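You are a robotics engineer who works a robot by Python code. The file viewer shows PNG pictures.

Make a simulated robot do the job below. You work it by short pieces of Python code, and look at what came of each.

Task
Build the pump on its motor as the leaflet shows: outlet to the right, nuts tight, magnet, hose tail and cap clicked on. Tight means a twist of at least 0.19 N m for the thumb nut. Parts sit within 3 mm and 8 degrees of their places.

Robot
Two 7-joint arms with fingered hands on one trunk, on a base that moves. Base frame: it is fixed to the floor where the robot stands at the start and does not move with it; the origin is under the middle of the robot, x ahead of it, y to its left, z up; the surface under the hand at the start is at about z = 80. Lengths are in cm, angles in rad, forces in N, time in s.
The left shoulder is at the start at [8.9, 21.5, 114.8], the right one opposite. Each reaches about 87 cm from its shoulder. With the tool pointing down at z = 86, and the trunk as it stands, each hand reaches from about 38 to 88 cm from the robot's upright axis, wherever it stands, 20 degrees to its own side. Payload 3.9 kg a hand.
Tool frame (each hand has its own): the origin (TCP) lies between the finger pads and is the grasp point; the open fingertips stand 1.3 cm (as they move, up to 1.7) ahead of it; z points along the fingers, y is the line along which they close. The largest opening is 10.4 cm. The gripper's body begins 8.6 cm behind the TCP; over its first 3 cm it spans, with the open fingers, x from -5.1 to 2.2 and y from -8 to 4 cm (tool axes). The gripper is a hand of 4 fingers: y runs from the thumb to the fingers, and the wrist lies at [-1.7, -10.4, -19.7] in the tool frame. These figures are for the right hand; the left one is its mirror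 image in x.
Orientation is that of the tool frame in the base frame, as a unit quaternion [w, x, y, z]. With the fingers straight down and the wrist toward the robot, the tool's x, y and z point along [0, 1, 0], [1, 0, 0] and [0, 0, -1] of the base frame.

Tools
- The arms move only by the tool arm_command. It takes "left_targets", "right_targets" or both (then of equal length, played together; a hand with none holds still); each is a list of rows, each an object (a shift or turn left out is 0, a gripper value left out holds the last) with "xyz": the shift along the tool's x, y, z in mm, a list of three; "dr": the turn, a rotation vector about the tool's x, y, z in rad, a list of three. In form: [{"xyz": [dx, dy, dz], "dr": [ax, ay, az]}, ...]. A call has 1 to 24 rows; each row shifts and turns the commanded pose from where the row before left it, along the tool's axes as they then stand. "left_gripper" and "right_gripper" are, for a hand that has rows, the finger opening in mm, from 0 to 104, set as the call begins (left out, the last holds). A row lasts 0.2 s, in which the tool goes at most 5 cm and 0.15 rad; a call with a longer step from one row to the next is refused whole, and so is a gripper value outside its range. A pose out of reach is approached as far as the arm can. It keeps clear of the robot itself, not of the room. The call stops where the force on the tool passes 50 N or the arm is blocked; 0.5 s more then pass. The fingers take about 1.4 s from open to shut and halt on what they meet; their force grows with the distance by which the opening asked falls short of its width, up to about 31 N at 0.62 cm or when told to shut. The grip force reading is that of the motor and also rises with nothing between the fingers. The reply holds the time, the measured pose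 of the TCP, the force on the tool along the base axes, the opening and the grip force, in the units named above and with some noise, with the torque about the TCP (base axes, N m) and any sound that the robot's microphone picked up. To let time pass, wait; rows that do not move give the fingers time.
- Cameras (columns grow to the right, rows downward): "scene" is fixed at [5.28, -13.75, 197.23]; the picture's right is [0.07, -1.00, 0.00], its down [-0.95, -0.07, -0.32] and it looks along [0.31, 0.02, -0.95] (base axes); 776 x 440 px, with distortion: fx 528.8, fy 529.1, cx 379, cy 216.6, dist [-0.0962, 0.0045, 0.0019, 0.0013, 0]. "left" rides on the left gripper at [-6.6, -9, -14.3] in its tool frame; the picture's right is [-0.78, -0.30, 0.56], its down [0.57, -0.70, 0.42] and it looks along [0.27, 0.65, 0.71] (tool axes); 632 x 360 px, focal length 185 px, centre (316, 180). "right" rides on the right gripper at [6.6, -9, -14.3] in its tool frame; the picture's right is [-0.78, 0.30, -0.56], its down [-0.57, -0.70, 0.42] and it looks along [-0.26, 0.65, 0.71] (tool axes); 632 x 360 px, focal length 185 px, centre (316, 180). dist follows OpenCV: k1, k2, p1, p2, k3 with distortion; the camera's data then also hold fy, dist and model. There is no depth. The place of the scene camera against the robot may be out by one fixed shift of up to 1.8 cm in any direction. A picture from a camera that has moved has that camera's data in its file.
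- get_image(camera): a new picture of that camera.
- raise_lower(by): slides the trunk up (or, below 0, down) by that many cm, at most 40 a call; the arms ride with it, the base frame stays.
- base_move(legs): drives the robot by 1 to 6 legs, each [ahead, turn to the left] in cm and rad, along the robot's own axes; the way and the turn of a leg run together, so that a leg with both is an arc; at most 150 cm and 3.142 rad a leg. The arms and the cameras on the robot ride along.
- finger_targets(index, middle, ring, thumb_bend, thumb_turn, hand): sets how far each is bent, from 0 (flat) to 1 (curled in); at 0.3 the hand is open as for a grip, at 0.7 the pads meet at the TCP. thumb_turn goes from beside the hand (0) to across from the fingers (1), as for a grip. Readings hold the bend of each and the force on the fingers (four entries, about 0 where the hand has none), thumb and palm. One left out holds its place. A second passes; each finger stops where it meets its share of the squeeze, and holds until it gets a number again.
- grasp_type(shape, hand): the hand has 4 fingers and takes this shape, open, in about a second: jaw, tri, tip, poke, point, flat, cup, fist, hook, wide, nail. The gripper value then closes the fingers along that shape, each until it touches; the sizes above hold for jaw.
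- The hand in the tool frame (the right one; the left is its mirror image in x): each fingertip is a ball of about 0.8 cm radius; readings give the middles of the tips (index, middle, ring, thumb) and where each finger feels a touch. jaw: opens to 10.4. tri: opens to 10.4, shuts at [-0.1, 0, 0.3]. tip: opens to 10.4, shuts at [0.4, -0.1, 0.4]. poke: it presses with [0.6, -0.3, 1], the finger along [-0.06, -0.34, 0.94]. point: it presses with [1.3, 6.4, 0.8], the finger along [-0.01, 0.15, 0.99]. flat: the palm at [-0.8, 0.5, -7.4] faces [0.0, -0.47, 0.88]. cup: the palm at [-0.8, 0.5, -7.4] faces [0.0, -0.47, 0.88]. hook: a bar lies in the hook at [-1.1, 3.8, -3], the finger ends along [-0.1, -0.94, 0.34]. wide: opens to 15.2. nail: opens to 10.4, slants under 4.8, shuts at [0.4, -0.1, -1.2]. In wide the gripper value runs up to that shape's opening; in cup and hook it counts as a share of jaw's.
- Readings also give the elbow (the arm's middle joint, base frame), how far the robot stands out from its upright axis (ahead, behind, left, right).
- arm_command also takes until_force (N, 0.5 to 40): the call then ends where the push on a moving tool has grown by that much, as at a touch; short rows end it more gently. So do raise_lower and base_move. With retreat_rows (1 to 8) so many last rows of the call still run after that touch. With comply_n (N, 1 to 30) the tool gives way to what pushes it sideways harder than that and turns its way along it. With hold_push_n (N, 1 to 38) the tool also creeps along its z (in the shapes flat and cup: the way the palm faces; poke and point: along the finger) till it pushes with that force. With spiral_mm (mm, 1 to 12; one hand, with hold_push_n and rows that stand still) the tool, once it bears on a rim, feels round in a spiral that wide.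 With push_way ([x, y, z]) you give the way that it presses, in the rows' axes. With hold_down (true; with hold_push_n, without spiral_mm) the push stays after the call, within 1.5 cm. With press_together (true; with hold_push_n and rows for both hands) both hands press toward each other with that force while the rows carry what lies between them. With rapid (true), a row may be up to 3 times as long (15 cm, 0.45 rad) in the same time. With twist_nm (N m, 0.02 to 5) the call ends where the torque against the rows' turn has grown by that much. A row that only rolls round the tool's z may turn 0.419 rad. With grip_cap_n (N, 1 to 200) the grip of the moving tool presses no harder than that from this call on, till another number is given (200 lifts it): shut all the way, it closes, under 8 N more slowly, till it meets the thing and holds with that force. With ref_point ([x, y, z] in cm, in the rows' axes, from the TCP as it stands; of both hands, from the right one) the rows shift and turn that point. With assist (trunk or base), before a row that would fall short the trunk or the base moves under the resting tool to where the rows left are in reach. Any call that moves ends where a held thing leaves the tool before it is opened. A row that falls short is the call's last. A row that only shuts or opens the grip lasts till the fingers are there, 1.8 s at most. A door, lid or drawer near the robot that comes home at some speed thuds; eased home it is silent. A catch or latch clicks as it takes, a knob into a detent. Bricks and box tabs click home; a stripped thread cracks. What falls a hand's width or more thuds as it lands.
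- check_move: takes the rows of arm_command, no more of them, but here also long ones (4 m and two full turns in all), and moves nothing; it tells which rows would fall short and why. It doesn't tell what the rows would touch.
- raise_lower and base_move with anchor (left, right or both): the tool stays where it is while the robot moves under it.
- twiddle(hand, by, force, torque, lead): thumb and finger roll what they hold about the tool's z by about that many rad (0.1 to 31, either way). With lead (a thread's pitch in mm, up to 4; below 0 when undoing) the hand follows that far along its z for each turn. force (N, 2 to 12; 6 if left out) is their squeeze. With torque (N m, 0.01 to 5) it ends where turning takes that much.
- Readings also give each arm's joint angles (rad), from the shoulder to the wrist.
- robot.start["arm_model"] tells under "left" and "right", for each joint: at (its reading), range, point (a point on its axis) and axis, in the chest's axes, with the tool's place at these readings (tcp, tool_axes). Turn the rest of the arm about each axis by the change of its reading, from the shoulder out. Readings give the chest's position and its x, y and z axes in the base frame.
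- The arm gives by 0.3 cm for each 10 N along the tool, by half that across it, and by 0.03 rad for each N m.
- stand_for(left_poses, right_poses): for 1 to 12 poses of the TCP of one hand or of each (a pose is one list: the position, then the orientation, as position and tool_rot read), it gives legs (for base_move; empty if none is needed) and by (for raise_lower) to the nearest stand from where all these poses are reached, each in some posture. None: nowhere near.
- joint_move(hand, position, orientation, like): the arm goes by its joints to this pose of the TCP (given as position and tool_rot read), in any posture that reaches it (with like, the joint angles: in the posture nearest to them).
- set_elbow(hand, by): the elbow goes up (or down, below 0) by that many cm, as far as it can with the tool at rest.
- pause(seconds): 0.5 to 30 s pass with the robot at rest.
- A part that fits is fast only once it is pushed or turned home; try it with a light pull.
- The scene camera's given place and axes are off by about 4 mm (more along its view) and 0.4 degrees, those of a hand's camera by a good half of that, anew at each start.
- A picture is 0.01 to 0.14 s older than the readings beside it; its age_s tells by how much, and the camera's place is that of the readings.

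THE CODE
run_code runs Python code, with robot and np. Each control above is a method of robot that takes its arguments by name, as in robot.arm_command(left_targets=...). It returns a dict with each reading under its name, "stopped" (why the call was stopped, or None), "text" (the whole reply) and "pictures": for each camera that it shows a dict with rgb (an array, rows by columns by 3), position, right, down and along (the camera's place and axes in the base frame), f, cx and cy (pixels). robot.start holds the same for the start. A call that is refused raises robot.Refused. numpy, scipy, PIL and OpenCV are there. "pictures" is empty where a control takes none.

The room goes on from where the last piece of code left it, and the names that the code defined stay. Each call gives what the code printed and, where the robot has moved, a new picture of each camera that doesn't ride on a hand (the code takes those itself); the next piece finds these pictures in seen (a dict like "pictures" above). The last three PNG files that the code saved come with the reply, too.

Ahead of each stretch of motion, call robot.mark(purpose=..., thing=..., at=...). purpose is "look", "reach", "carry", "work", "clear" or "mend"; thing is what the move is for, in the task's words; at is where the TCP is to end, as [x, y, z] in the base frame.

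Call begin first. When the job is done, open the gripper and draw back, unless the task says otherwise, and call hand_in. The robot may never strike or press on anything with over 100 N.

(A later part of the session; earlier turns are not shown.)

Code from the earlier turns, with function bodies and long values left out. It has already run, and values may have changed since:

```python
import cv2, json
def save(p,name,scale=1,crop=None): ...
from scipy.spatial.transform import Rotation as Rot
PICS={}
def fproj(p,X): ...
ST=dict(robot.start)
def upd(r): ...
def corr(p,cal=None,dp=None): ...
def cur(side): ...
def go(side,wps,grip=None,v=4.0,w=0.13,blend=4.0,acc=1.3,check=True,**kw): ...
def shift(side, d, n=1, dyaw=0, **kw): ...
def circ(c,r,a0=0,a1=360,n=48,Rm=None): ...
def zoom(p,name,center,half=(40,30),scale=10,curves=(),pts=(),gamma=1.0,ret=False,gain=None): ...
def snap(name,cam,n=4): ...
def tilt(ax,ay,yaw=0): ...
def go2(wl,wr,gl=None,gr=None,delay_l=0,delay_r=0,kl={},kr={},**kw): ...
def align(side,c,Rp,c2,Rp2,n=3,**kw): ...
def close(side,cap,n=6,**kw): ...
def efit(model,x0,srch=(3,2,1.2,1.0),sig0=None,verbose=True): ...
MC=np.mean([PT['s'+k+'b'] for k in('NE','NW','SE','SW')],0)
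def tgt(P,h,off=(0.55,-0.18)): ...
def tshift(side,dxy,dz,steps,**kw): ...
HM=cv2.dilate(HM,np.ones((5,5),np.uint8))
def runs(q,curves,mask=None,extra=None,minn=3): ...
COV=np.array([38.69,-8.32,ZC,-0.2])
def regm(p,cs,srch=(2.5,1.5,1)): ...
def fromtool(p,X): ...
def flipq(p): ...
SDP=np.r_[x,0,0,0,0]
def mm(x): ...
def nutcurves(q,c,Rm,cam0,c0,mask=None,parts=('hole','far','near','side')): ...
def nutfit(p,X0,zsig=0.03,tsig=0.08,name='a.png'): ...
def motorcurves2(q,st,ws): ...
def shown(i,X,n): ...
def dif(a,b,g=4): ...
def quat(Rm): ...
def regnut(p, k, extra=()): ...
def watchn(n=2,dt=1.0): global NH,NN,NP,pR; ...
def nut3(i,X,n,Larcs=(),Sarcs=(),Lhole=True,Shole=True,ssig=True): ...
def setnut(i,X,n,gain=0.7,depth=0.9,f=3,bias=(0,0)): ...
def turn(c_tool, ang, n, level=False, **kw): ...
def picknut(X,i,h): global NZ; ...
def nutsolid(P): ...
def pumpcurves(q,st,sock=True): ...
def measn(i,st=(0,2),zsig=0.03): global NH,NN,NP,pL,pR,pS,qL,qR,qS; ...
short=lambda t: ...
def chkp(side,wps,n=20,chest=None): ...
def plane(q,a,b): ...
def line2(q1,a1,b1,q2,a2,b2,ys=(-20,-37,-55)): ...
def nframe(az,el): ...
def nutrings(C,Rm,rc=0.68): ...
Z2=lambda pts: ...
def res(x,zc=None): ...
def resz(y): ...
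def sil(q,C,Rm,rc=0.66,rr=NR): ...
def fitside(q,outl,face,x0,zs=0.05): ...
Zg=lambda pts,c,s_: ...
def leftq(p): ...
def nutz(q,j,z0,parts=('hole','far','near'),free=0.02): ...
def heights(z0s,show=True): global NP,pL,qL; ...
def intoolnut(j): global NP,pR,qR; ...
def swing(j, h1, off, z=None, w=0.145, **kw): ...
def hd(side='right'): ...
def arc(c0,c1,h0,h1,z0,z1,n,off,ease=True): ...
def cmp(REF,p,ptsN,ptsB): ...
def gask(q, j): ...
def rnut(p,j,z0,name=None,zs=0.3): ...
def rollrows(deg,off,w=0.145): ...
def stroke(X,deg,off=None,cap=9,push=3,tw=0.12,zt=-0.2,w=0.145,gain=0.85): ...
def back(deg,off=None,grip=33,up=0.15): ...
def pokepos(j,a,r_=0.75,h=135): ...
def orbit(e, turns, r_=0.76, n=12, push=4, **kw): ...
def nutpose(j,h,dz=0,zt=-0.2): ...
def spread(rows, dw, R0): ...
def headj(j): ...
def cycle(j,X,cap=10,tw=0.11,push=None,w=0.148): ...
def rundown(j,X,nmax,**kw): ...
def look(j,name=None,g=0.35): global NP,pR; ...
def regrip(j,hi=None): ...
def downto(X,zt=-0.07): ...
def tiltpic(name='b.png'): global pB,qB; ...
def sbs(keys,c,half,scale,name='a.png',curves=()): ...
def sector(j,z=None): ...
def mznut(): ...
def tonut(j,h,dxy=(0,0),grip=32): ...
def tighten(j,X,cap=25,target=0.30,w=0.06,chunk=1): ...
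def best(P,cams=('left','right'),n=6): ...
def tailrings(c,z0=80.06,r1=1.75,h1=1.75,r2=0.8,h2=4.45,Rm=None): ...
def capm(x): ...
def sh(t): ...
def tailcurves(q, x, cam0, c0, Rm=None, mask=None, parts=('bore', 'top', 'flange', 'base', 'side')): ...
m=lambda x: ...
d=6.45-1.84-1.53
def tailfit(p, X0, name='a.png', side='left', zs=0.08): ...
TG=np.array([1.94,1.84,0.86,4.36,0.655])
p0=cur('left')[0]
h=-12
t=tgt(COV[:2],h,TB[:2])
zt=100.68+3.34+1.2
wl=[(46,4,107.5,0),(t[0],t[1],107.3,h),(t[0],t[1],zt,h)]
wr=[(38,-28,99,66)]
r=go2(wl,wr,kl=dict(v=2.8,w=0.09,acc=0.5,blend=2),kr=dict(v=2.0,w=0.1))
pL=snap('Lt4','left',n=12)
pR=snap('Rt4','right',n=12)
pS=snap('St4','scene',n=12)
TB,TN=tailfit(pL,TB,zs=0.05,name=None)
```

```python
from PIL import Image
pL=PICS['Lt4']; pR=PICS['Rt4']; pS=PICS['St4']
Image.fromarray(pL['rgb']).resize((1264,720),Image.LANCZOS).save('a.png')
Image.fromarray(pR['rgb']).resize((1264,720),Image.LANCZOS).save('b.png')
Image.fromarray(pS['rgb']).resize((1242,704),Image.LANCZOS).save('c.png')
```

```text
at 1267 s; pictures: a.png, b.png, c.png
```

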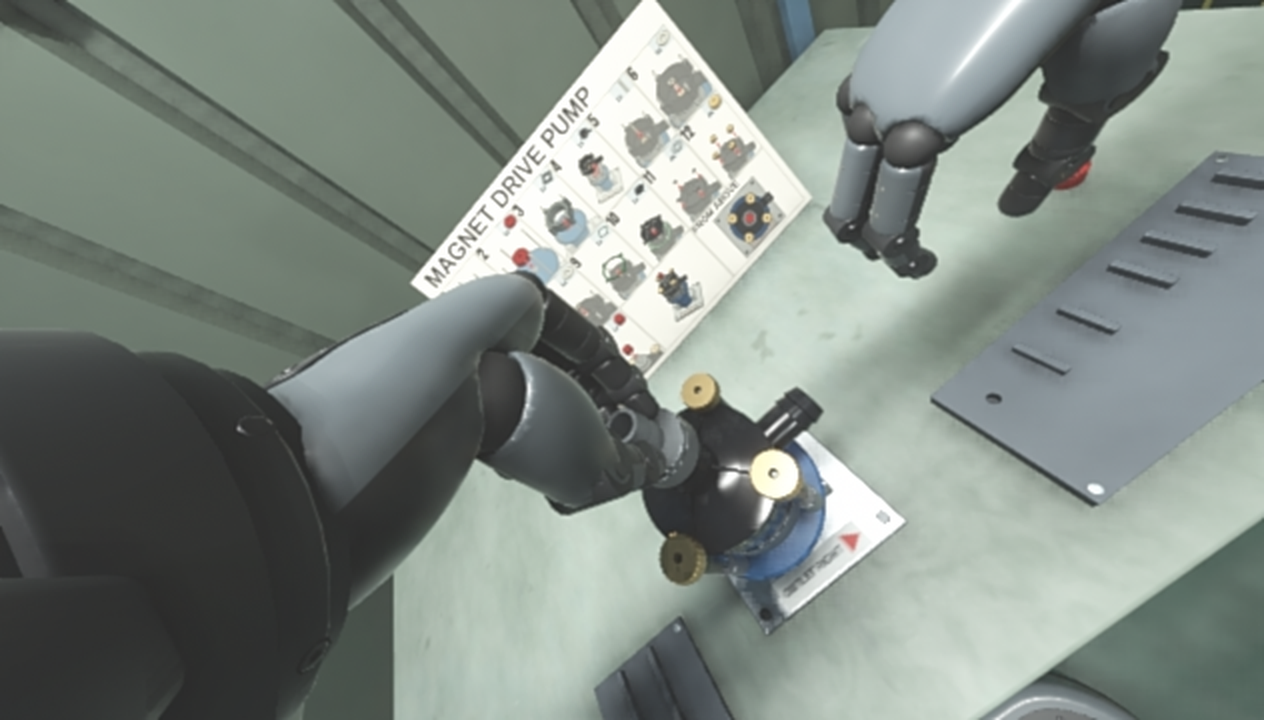

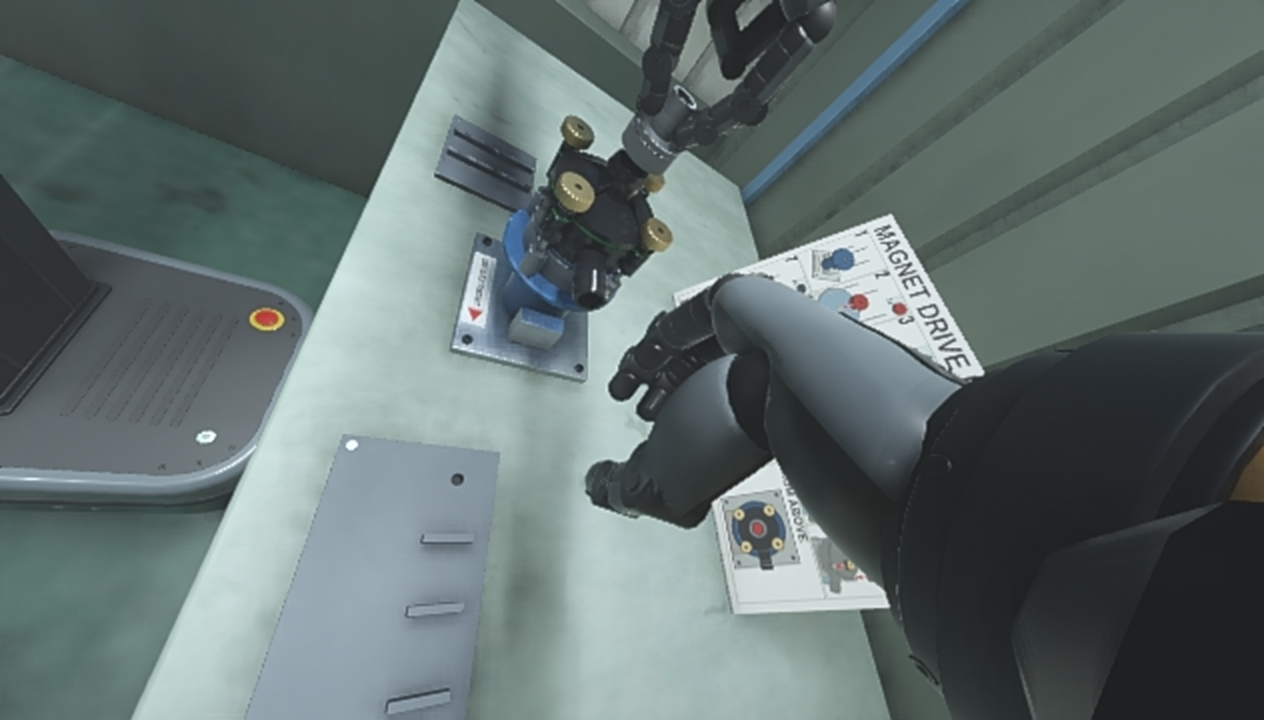

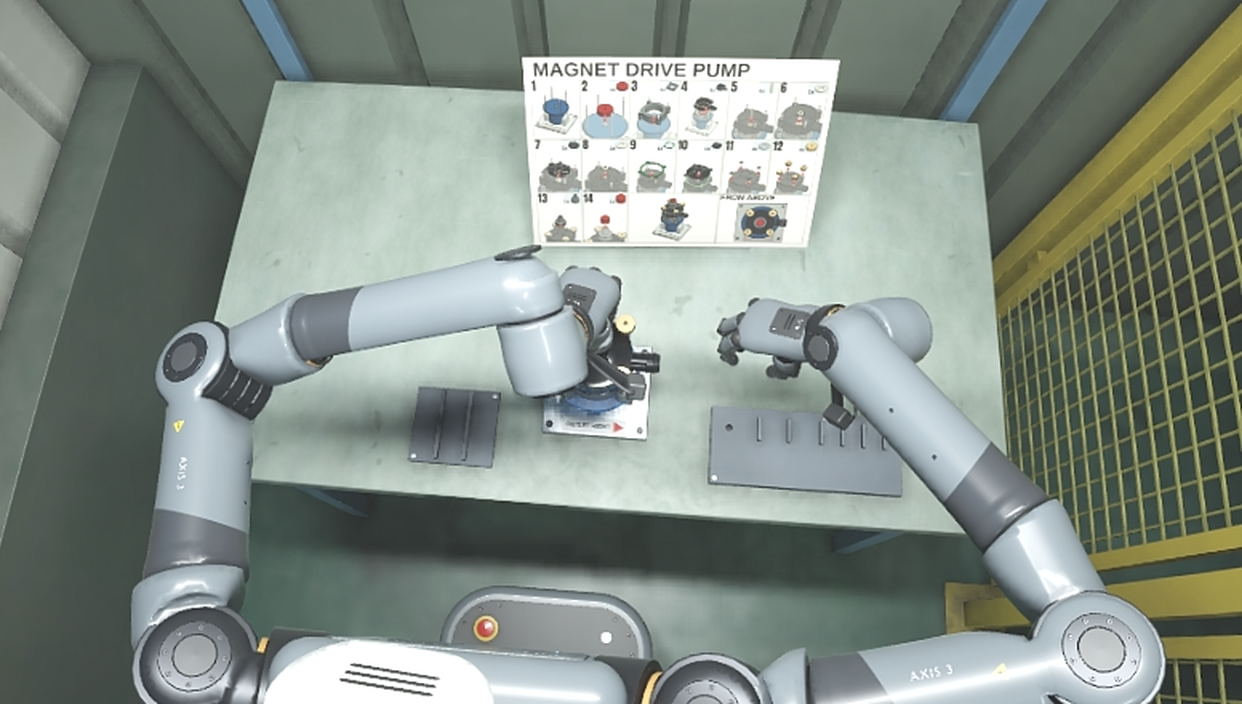

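```python
qL=corr(pL);qR=corr(pR)
cl=pumpcurves(qL,(),sock=False);cr=pumpcurves(qR,(),sock=False)
zoom(pL,'a.png',(370,245),half=(70,70),scale=9,gamma=0.7,curves=[c[0] for c in cl])
zoom(pR,'b.png',(295,110),half=(70,80),scale=8,gamma=0.7,curves=[c[0] for c in cr])
```

```text
a.png crop (300, 175) scale 9
b.png crop (225, 30) scale 8
at 1267 s; pictures: a.png, b.png
```

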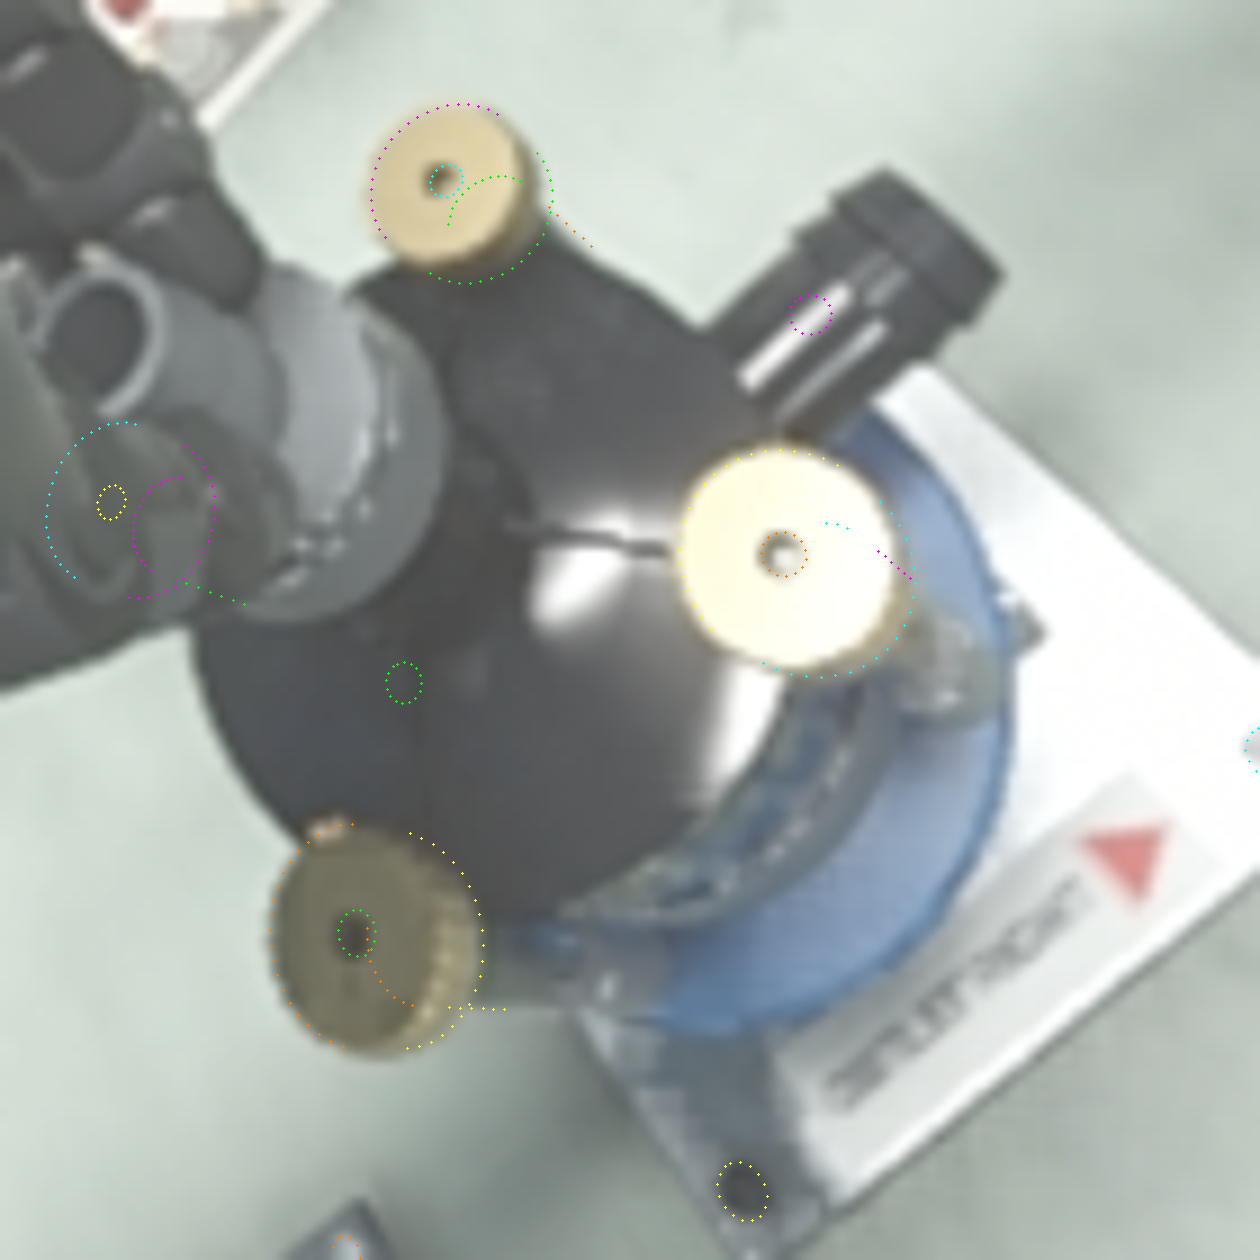

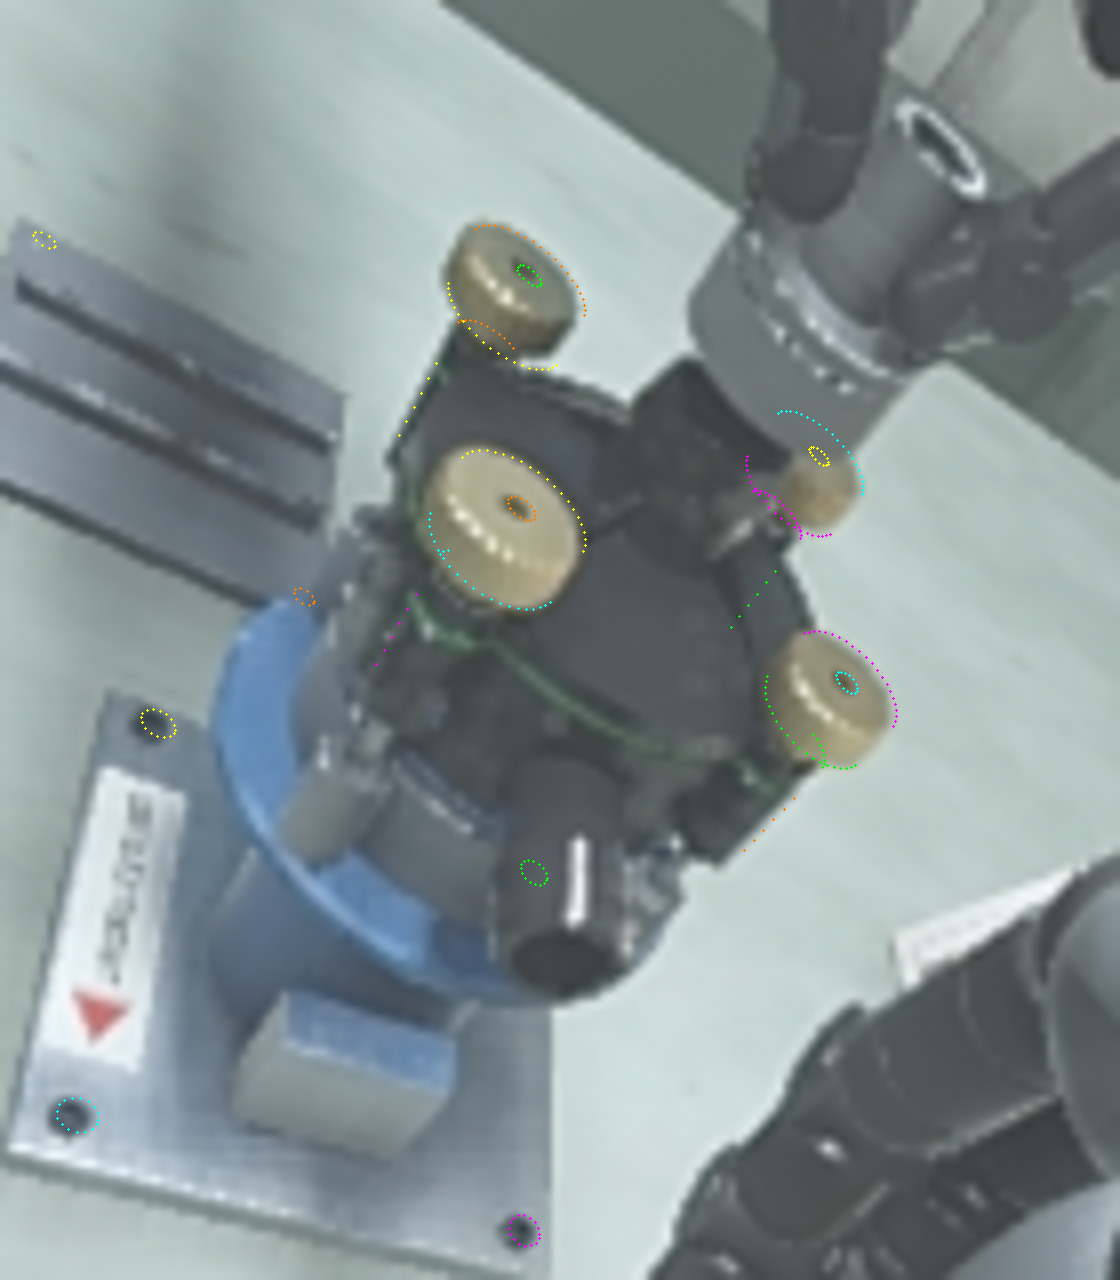

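```python
mL=np.zeros((360,632),np.uint8);cv2.fillPoly(mL,[np.array([[0,100],[270,130],[335,200],[352,215],[350,240],[320,250],[280,262],[200,360],[0,360]])],1)
mR=np.zeros((360,632),np.uint8);cv2.fillPoly(mR,[np.array([[309,68],[318,40],[330,0],[430,0],[400,60],[333,92],[322,90]])],1);mR|=(HM>0).astype(np.uint8)
csL=runs(qL,pumpcurves(qL,(),sock=False),mL,nutsolid);cvL=regm(pL,csL);qL=cvL[0][0]
csR=runs(qR,pumpcurves(qR,(),sock=False),mR,nutsolid);cvR=regm(pR,csR);qR=cvR[0][0]
print(pL['dp'].round(4),pR['dp'].round(4))
tb,tn=tailfit(pL,TB,name=None);print('tb',tb,'tn',tn)
W=fromtool(pL,tb);Wn=fromtool(pL,tb+tn)-W;print('world tail bottom',W,'axis',Wn,'COV',COV,'MC',MC)
def Rn(n):
    n=n/np.linalg.norm(n);return Rot.align_vectors([n],[[0,0,1]])[0].as_matrix()
rings=tailrings(W,W[2],*TG[:4],Rm=Rn(Wn))
sock=[circ([*COV[:2],100.68],1.4),circ([*COV[:2],98.5],1.4)]
zoom(qL,'a.png',(335,225),half=(45,40),scale=14,gamma=0.5,curves=rings+sock+[c[1] for c in cvL])
zoom(qR,'b.png',(320,75),half=(40,40),scale=14,gamma=0.5,curves=rings+sock+[c[1] for c in cvR])
```

```text
[ 0.097 -0.027  0.074  0.001  0.    -0.003] [ 0.059 -0.079  0.12   0.002 -0.002  0.   ]
tb [0.179 0.08  3.296] tn [-0.011  0.018 -1.   ]
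world tail bottom [ 38.95   -8.434 101.624] axis [ 0.019 -0.015  1.   ] COV [38.69 -8.32 97.31 -0.2 ] MC [38.677 -8.318 90.013]
a.png crop (290, 185) scale 14
b.png crop (280, 35) scale 14
at 1267 s; pictures: a.png, b.png
```

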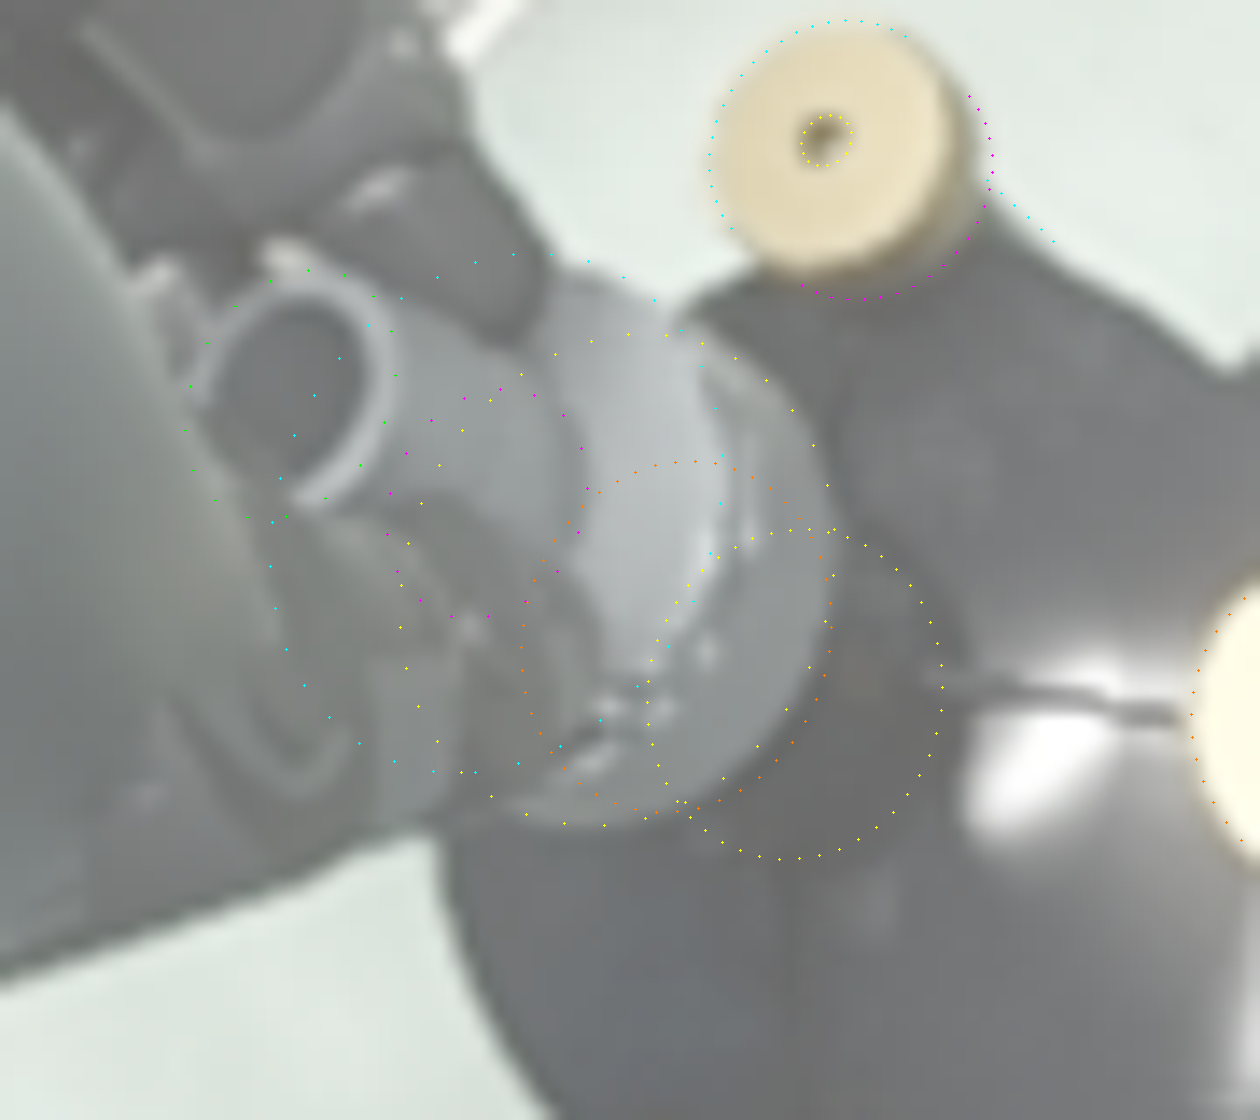

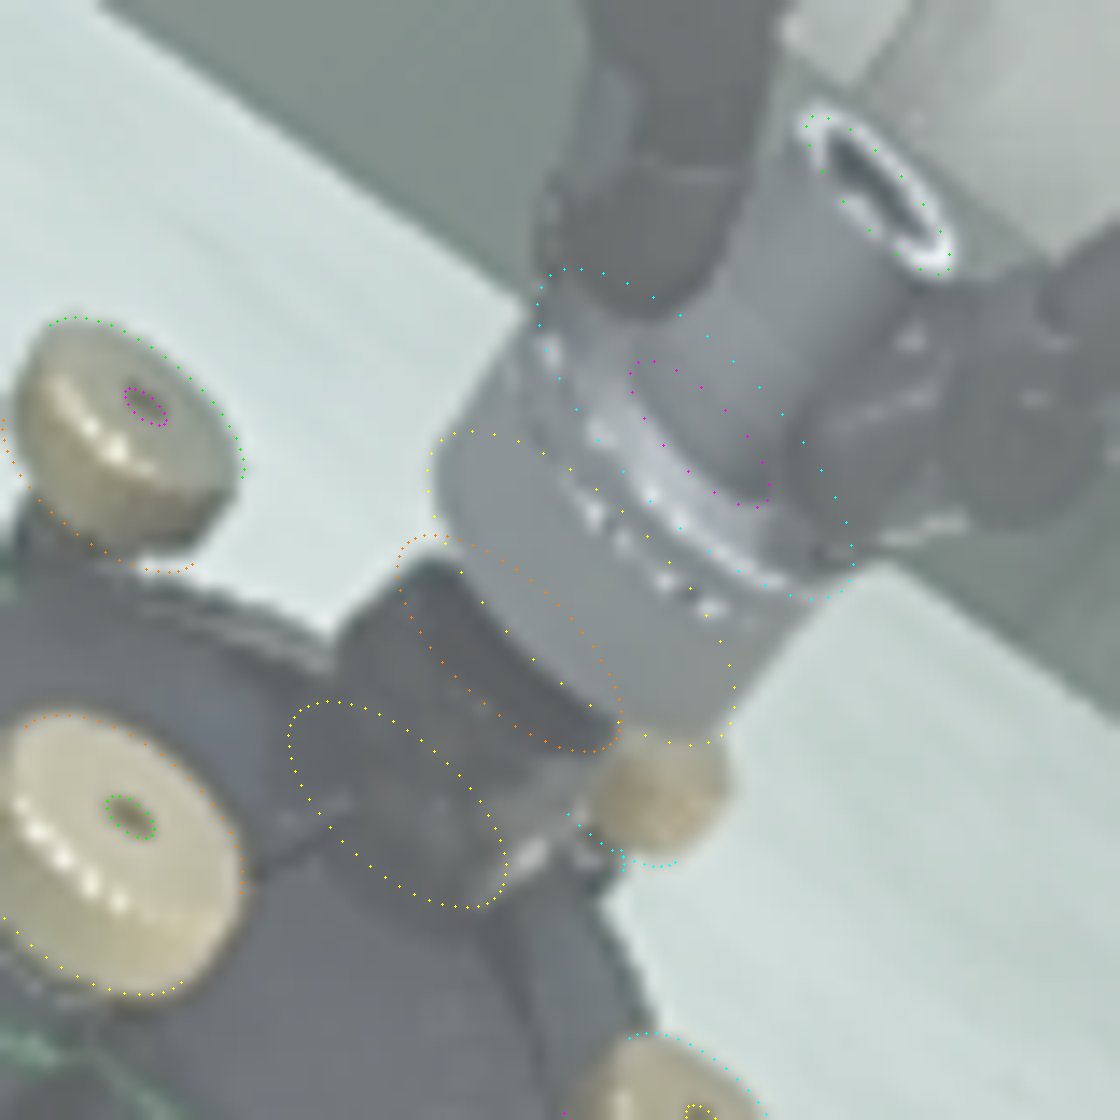

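```python
def tailW(qL,qR,W0,n0=(0,0,1),name=True):
    def m(x):
        Rm=tilt(x[3],x[4]);X=np.r_[x[:3],TG]
        out=tailcurves(qL,X,np.array(qL['position']),W0,Rm=Rm,parts=('bore','base'))
        out+=tailcurves(qR,X,np.array(qR['position']),W0,Rm=Rm,parts=('base',))
        out+=[(qR,circ(np.array(x[:3])+Rm[:,2]*TG[3],0.76,0,340,14,Rm=Rm),{}) for _ in range(0)]
        return out
    x=efit(m,[*W0,0,0],sig0=[.2,.2,.2,.05,.05],srch=(2,1.5,1),verbose=True)
    return x[:3],tilt(x[3],x[4])[:,2]
W2,n2=tailW(qL,qR,W);print(W2,n2)
Wm=(W+W2)/2;nm=(Wn+n2)/2;nm/=np.linalg.norm(nm)
p0,R0=cur('left');bias=fromtool(pL,[0,0,0])-p0;print('bias',bias)
SOCK=np.array([38.68,-8.32])
r=align('left',Wm-bias,Rn(nm),np.array([*SOCK,100.95])-bias,np.eye(3),n=3,until_force=3)
pL=snap('Lt5','left');pR=snap('Rt5','right')
pL['dp']=PICS['Lt4']['dp'].copy();pR['dp']=PICS['Rt4']['dp'].copy()
def regboth(pL,pR,tb0=TB):
    qL=corr(pL);qR=corr(pR)
    W=fromtool(pL,tb0);mR=(HM>0).astype(np.uint8)
    hull=cv2.convexHull(np.vstack([fproj(qR,circ(W+[0,0,z],r_)) for z,r_ in((0,2.2),(2,2.4),(5,4))]).astype(np.int32));cv2.fillPoly(mR,[hull],1)
    cvL=regm(pL,runs(qL,pumpcurves(qL,(),sock=False),mL,nutsolid));cvR=regm(pR,runs(qR,pumpcurves(qR,(),sock=False),mR,nutsolid))
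    qL=cvL[0][0];qR=cvR[0][0]
    tb,tn=tailfit(pL,tb0,name=None);W=fromtool(pL,tb);Wn=fromtool(pL,tb+tn)-W
    print('dp',pL['dp'].round(3),pR['dp'].round(3));print('tb',tb,tn,'W',W,Wn)
    W2,n2=tailW(qL,qR,W);print('W2',W2,n2)
    rings=tailrings(W2,W2[2],*TG[:4],Rm=Rn(n2));sock=[circ([*SOCK,100.45],1.4),circ([*SOCK,98.5],1.4)]
    zoom(qL,'a.png',(335,225),half=(45,40),scale=12,gamma=0.5,curves=rings+sock+[c[1] for c in cvL])
    zoom(qR,'b.png',(318,80),half=(40,40),scale=14,gamma=0.5,curves=rings+sock+[c[1] for c in cvR])
    return qL,qR,tb,W,Wn,W2,n2
qL,qR,tb,W,Wn,W2,n2=regboth(pL,pR)
```

```text
fit [ 38.941  -8.439 101.656   0.017   0.015] sd [0.023 0.025 0.027 0.007 0.008] med px 0.1 n [15, 16, 16]
[ 38.941  -8.439 101.656] [ 0.015 -0.017  1.   ]
bias [ 0.089 -0.004 -0.209]
[left] t=1268.1 p=[ 38.51  -8.53 104.47] h=-11.6 zax=[ 0.017 -0.014] F=[-0.3, -0.1, -0.3] M=[0.01, -0.01, 0.0] w=0.86 gf=8.6 ff=[5.9, 4.3, 0.0, 0.0, 8.6, 0.1]
   touch [[-0.49, 0.81, 0.38], [0.64, 0.78, 0.42], None, [0.0, -0.85, 0.24]]
   >> left joints allow a turn about the tool's z of: [0.873, -5.934]
dp [-0.005 -0.047  0.155  0.004 -0.003 -0.005] [ 0.061 -0.117  0.128  0.003 -0.001  0.   ]
tb [0.186 0.076 3.299] [-0.012  0.021 -1.   ] W [ 38.702  -8.32  101.026] [ 0.006 -0.008  1.   ]
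fit [ 38.689  -8.325 101.067   0.009   0.001] sd [0.024 0.023 0.031 0.007 0.008] med px 0.09 n [15, 16, 14]
W2 [ 38.689  -8.325 101.067] [ 0.001 -0.009  1.   ]
a.png crop (290, 185) scale 12
b.png crop (278, 40) scale 14
at 1268 s; pictures: scene, a.png, b.png
```

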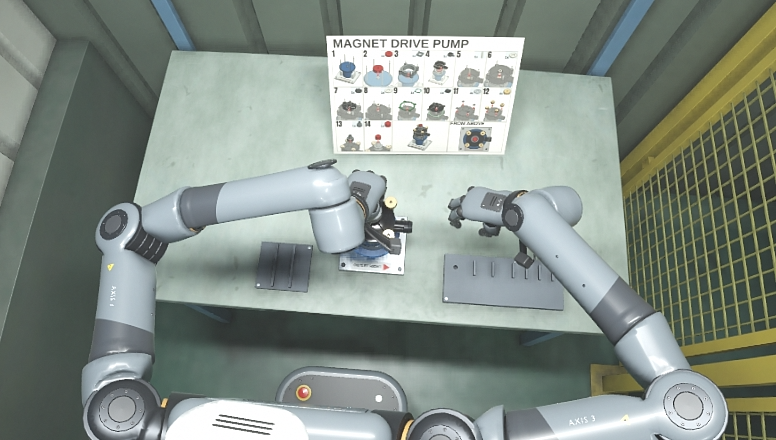

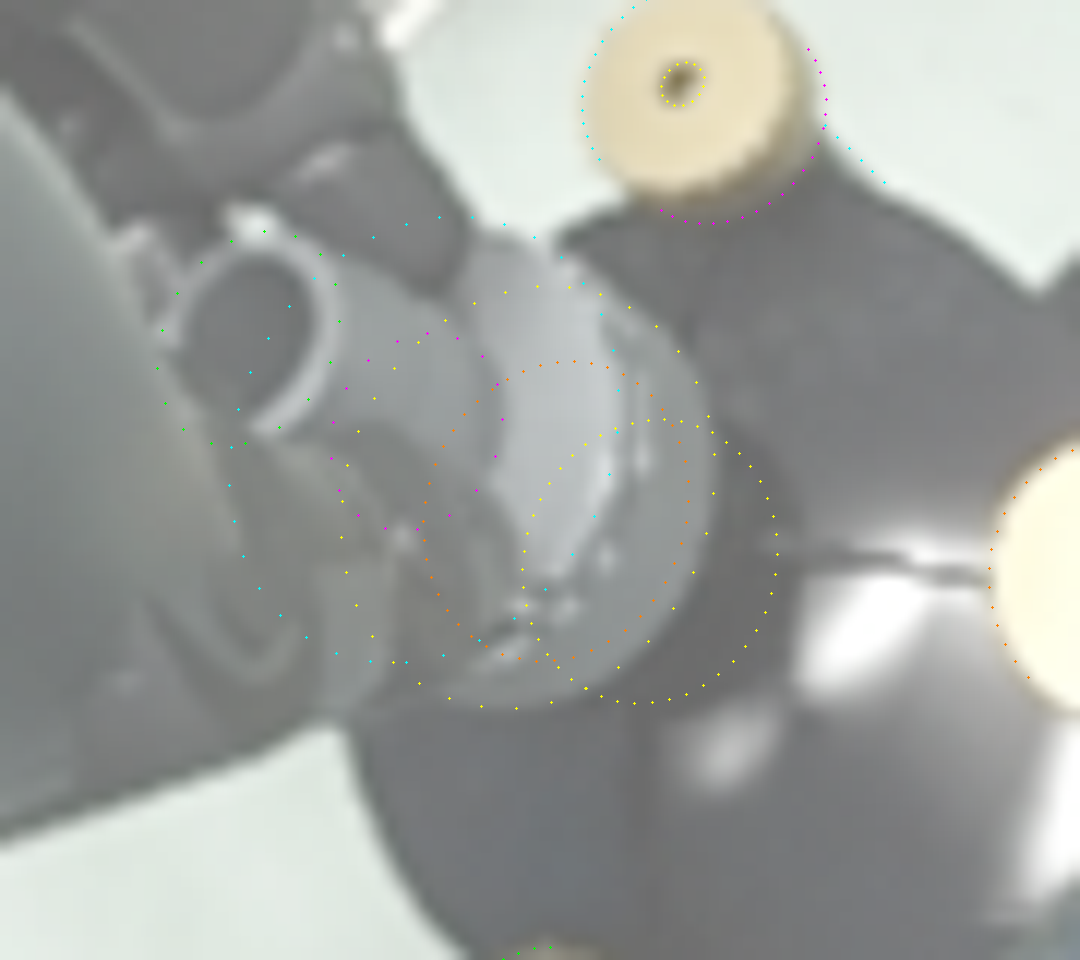

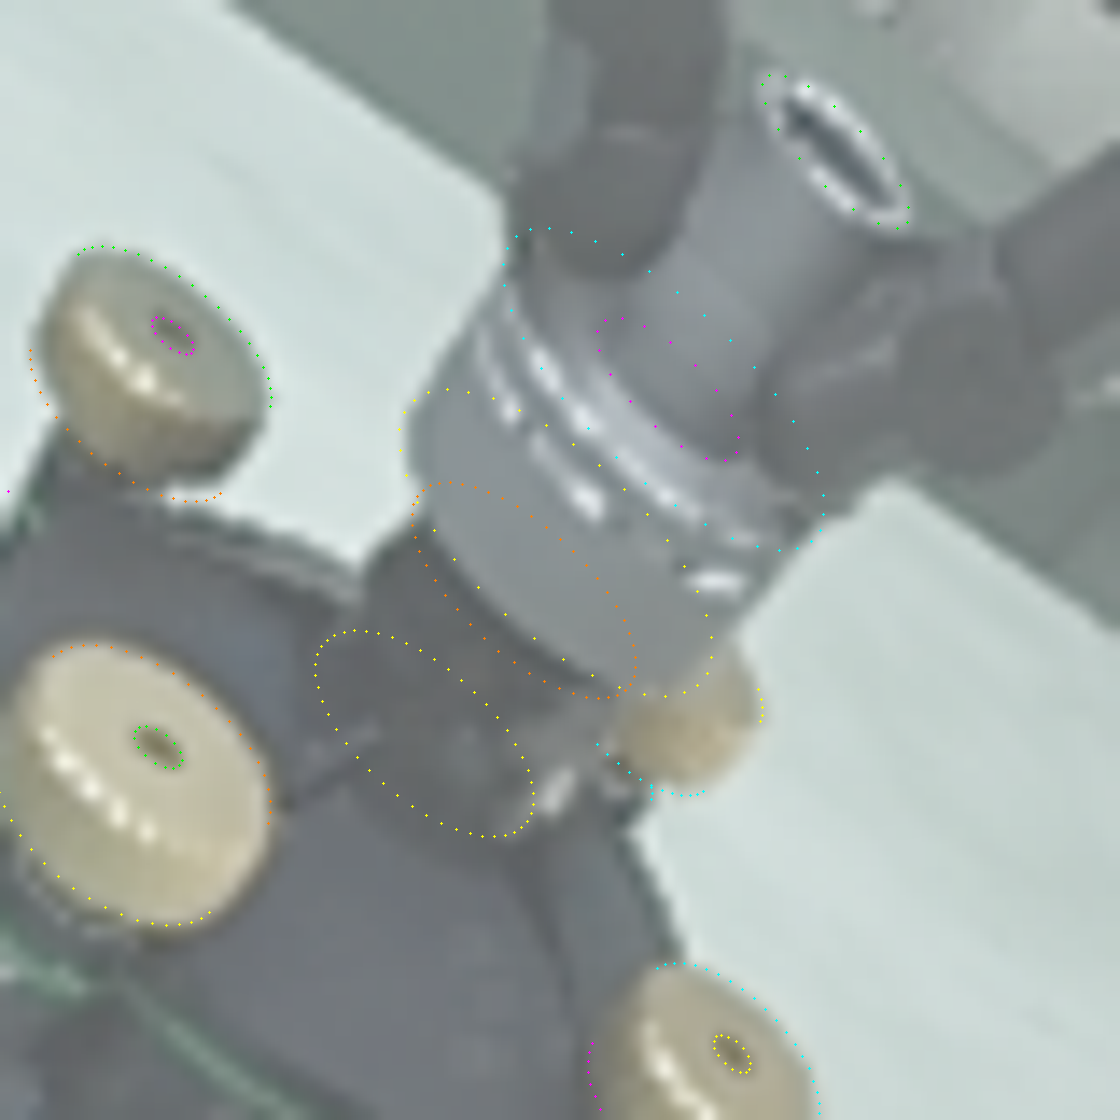

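```python
robot.mark(purpose='carry',thing='hose tail',at=[38.5,-8.5,102.5])
r=shift('left',[0,0,-2.4],n=12,until_force=4)
def lookboth(k,prev):
    pL=snap('Lt%d'%k,'left');pR=snap('Rt%d'%k,'right')
    pL['dp']=PICS['Lt%d'%prev]['dp'].copy();pR['dp']=PICS['Rt%d'%prev]['dp'].copy()
    return (pL,pR)+regboth(pL,pR)
pL,pR,qL,qR,tb,W,Wn,W2,n2=lookboth(6,5)
```

```text
[left] t=1270.1 p=[ 38.45  -8.5  103.5 ] h=-11.8 zax=[ 0.017 -0.012] F=[-0.3, 0.2, -0.3] M=[0.02, -0.03, -0.06] w=0.77 gf=11.8 ff=[8.2, 5.7, 0.1, 0.0, 12.0, 0.1]
   touch [[-0.47, 0.81, 0.55], [0.74, 0.81, 0.36], None, [-0.04, -0.79, 0.28]]
   >> left joints allow a turn about the tool's z of: [0.873, -5.934] | stopped in row 7 (left hand): the force on the tool changed by as much as was asked; the commanded pose now lies on the row's line, as far along as the tool got
dp [ 0.062 -0.073  0.273  0.004 -0.001 -0.003] [ 0.059 -0.101  0.145  0.003 -0.001 -0.   ]
tb [0.226 0.126 3.293] [-0.035  0.007 -0.999] W [38.756 -8.326 99.994] [-0.013 -0.026  1.   ]
fit [ 38.731  -8.34  100.066   0.028  -0.02 ] sd [0.024 0.021 0.034 0.006 0.007] med px 0.09 n [14, 16, 14]
W2 [ 38.731  -8.34  100.066] [-0.02  -0.028  0.999]
a.png crop (290, 185) scale 12
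b.png crop (278, 40) scale 14
at 1270 s; pictures: scene, a.png, b.png
```

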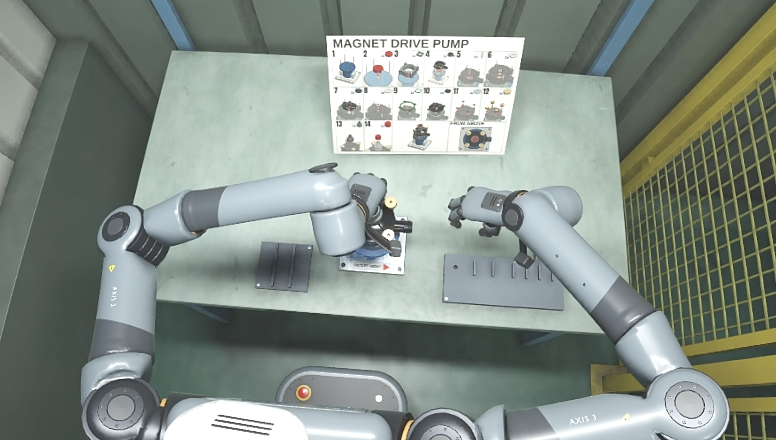

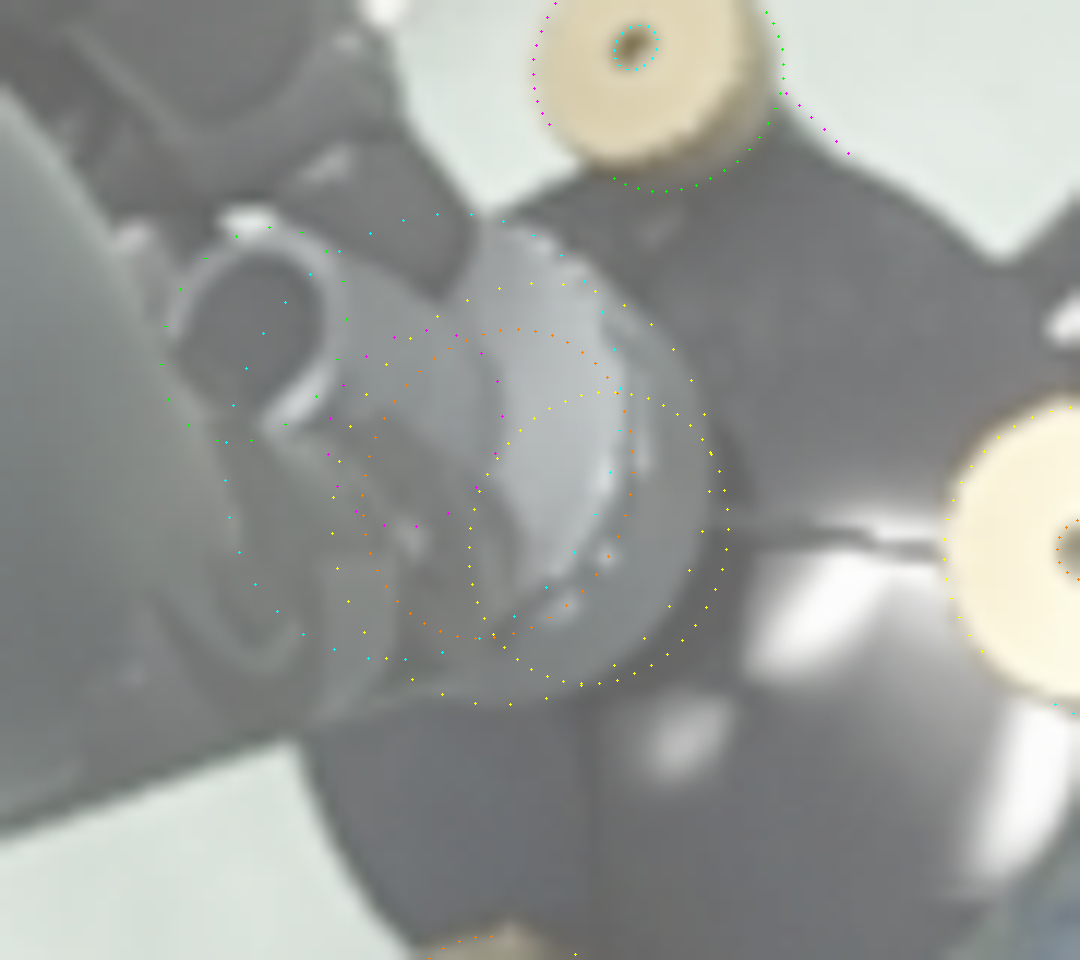

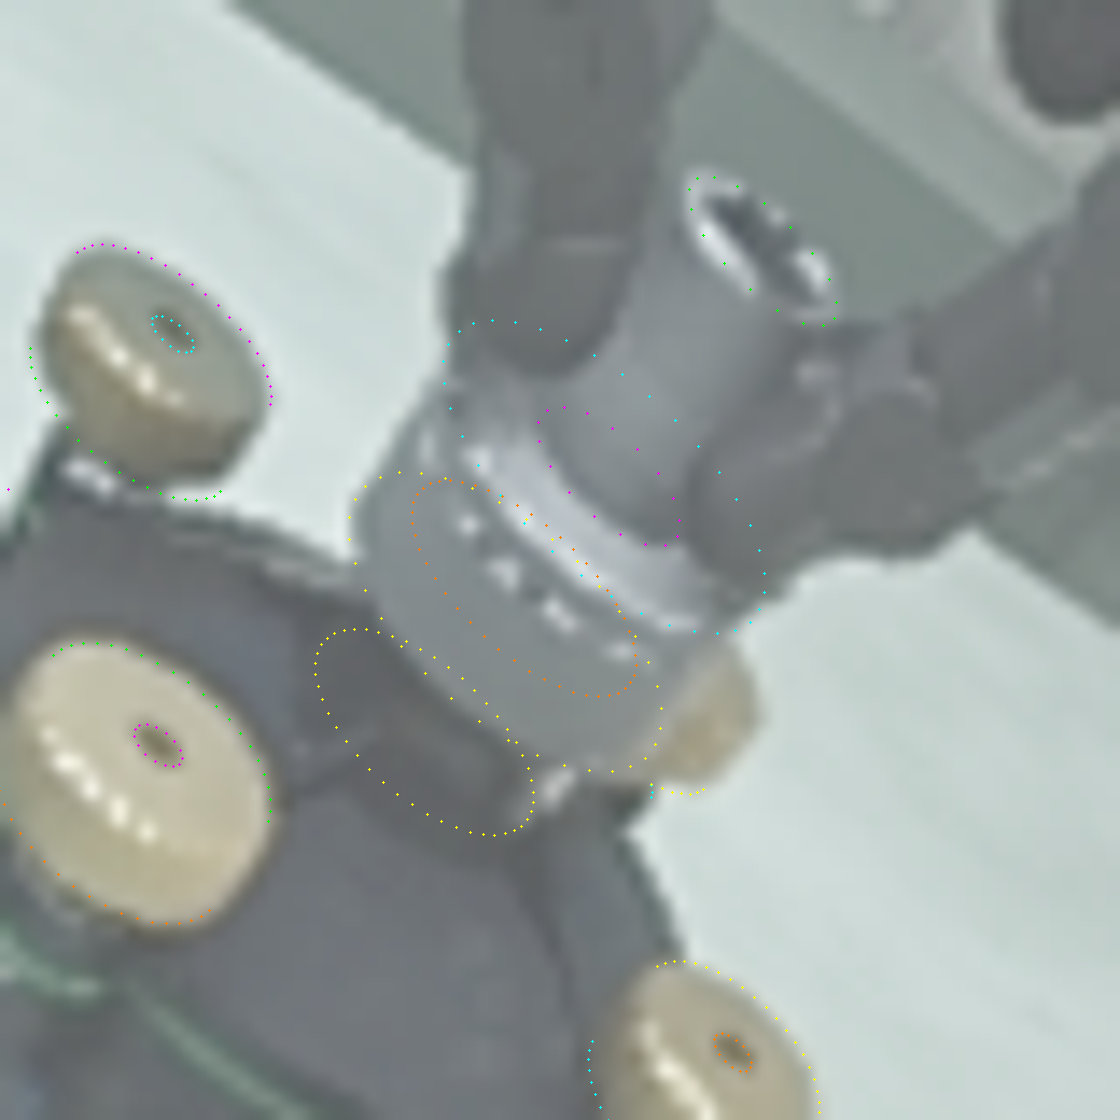

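```python
robot.mark(purpose='work',thing='hose tail',at=[38.45,-8.5,102.3])
r=shift('left',[0,0,-2.0],n=10,until_force=18,grip_cap_n=18)
pL,pR,qL,qR,tb,W,Wn,W2,n2=lookboth(7,6)
```

```text
[left] t=1272.9 p=[ 38.4   -8.54 102.55] h=-11.8 zax=[ 0.022 -0.023] F=[-0.2, -0.1, 3.2] M=[-0.03, 0.0, 0.02] w=0.81 gf=17.7 ff=[11.8, 9.1, 0.0, 0.0, 18.7, 0.0]
   touch [[-0.52, 0.8, 0.4], [0.65, 0.88, 0.49], None, [0.02, -0.79, 0.21]]
   >> left joints allow a turn about the tool's z of: [0.873, -5.236] | heard: snap | stopped in row 10 (left hand): the force on the tool changed by as much as was asked; the commanded pose now lies on the row's line, as far along as the tool got
dp [ 0.029 -0.105  0.192  0.004 -0.    -0.003] [ 0.039 -0.07   0.17   0.003 -0.001 -0.   ]
tb [0.234 0.124 3.278] [-0.018  0.022 -1.   ] W [38.791 -8.337 99.055] [-0.002 -0.004  1.   ]
fit [38.744 -8.355 99.184  0.01  -0.013] sd [0.022 0.022 0.028 0.007 0.008] med px 0.1 n [15, 16, 15]
W2 [38.744 -8.355 99.184] [-0.013 -0.01   1.   ]
a.png crop (290, 185) scale 12
b.png crop (278, 40) scale 14
at 1273 s; pictures: scene, a.png, b.png
```

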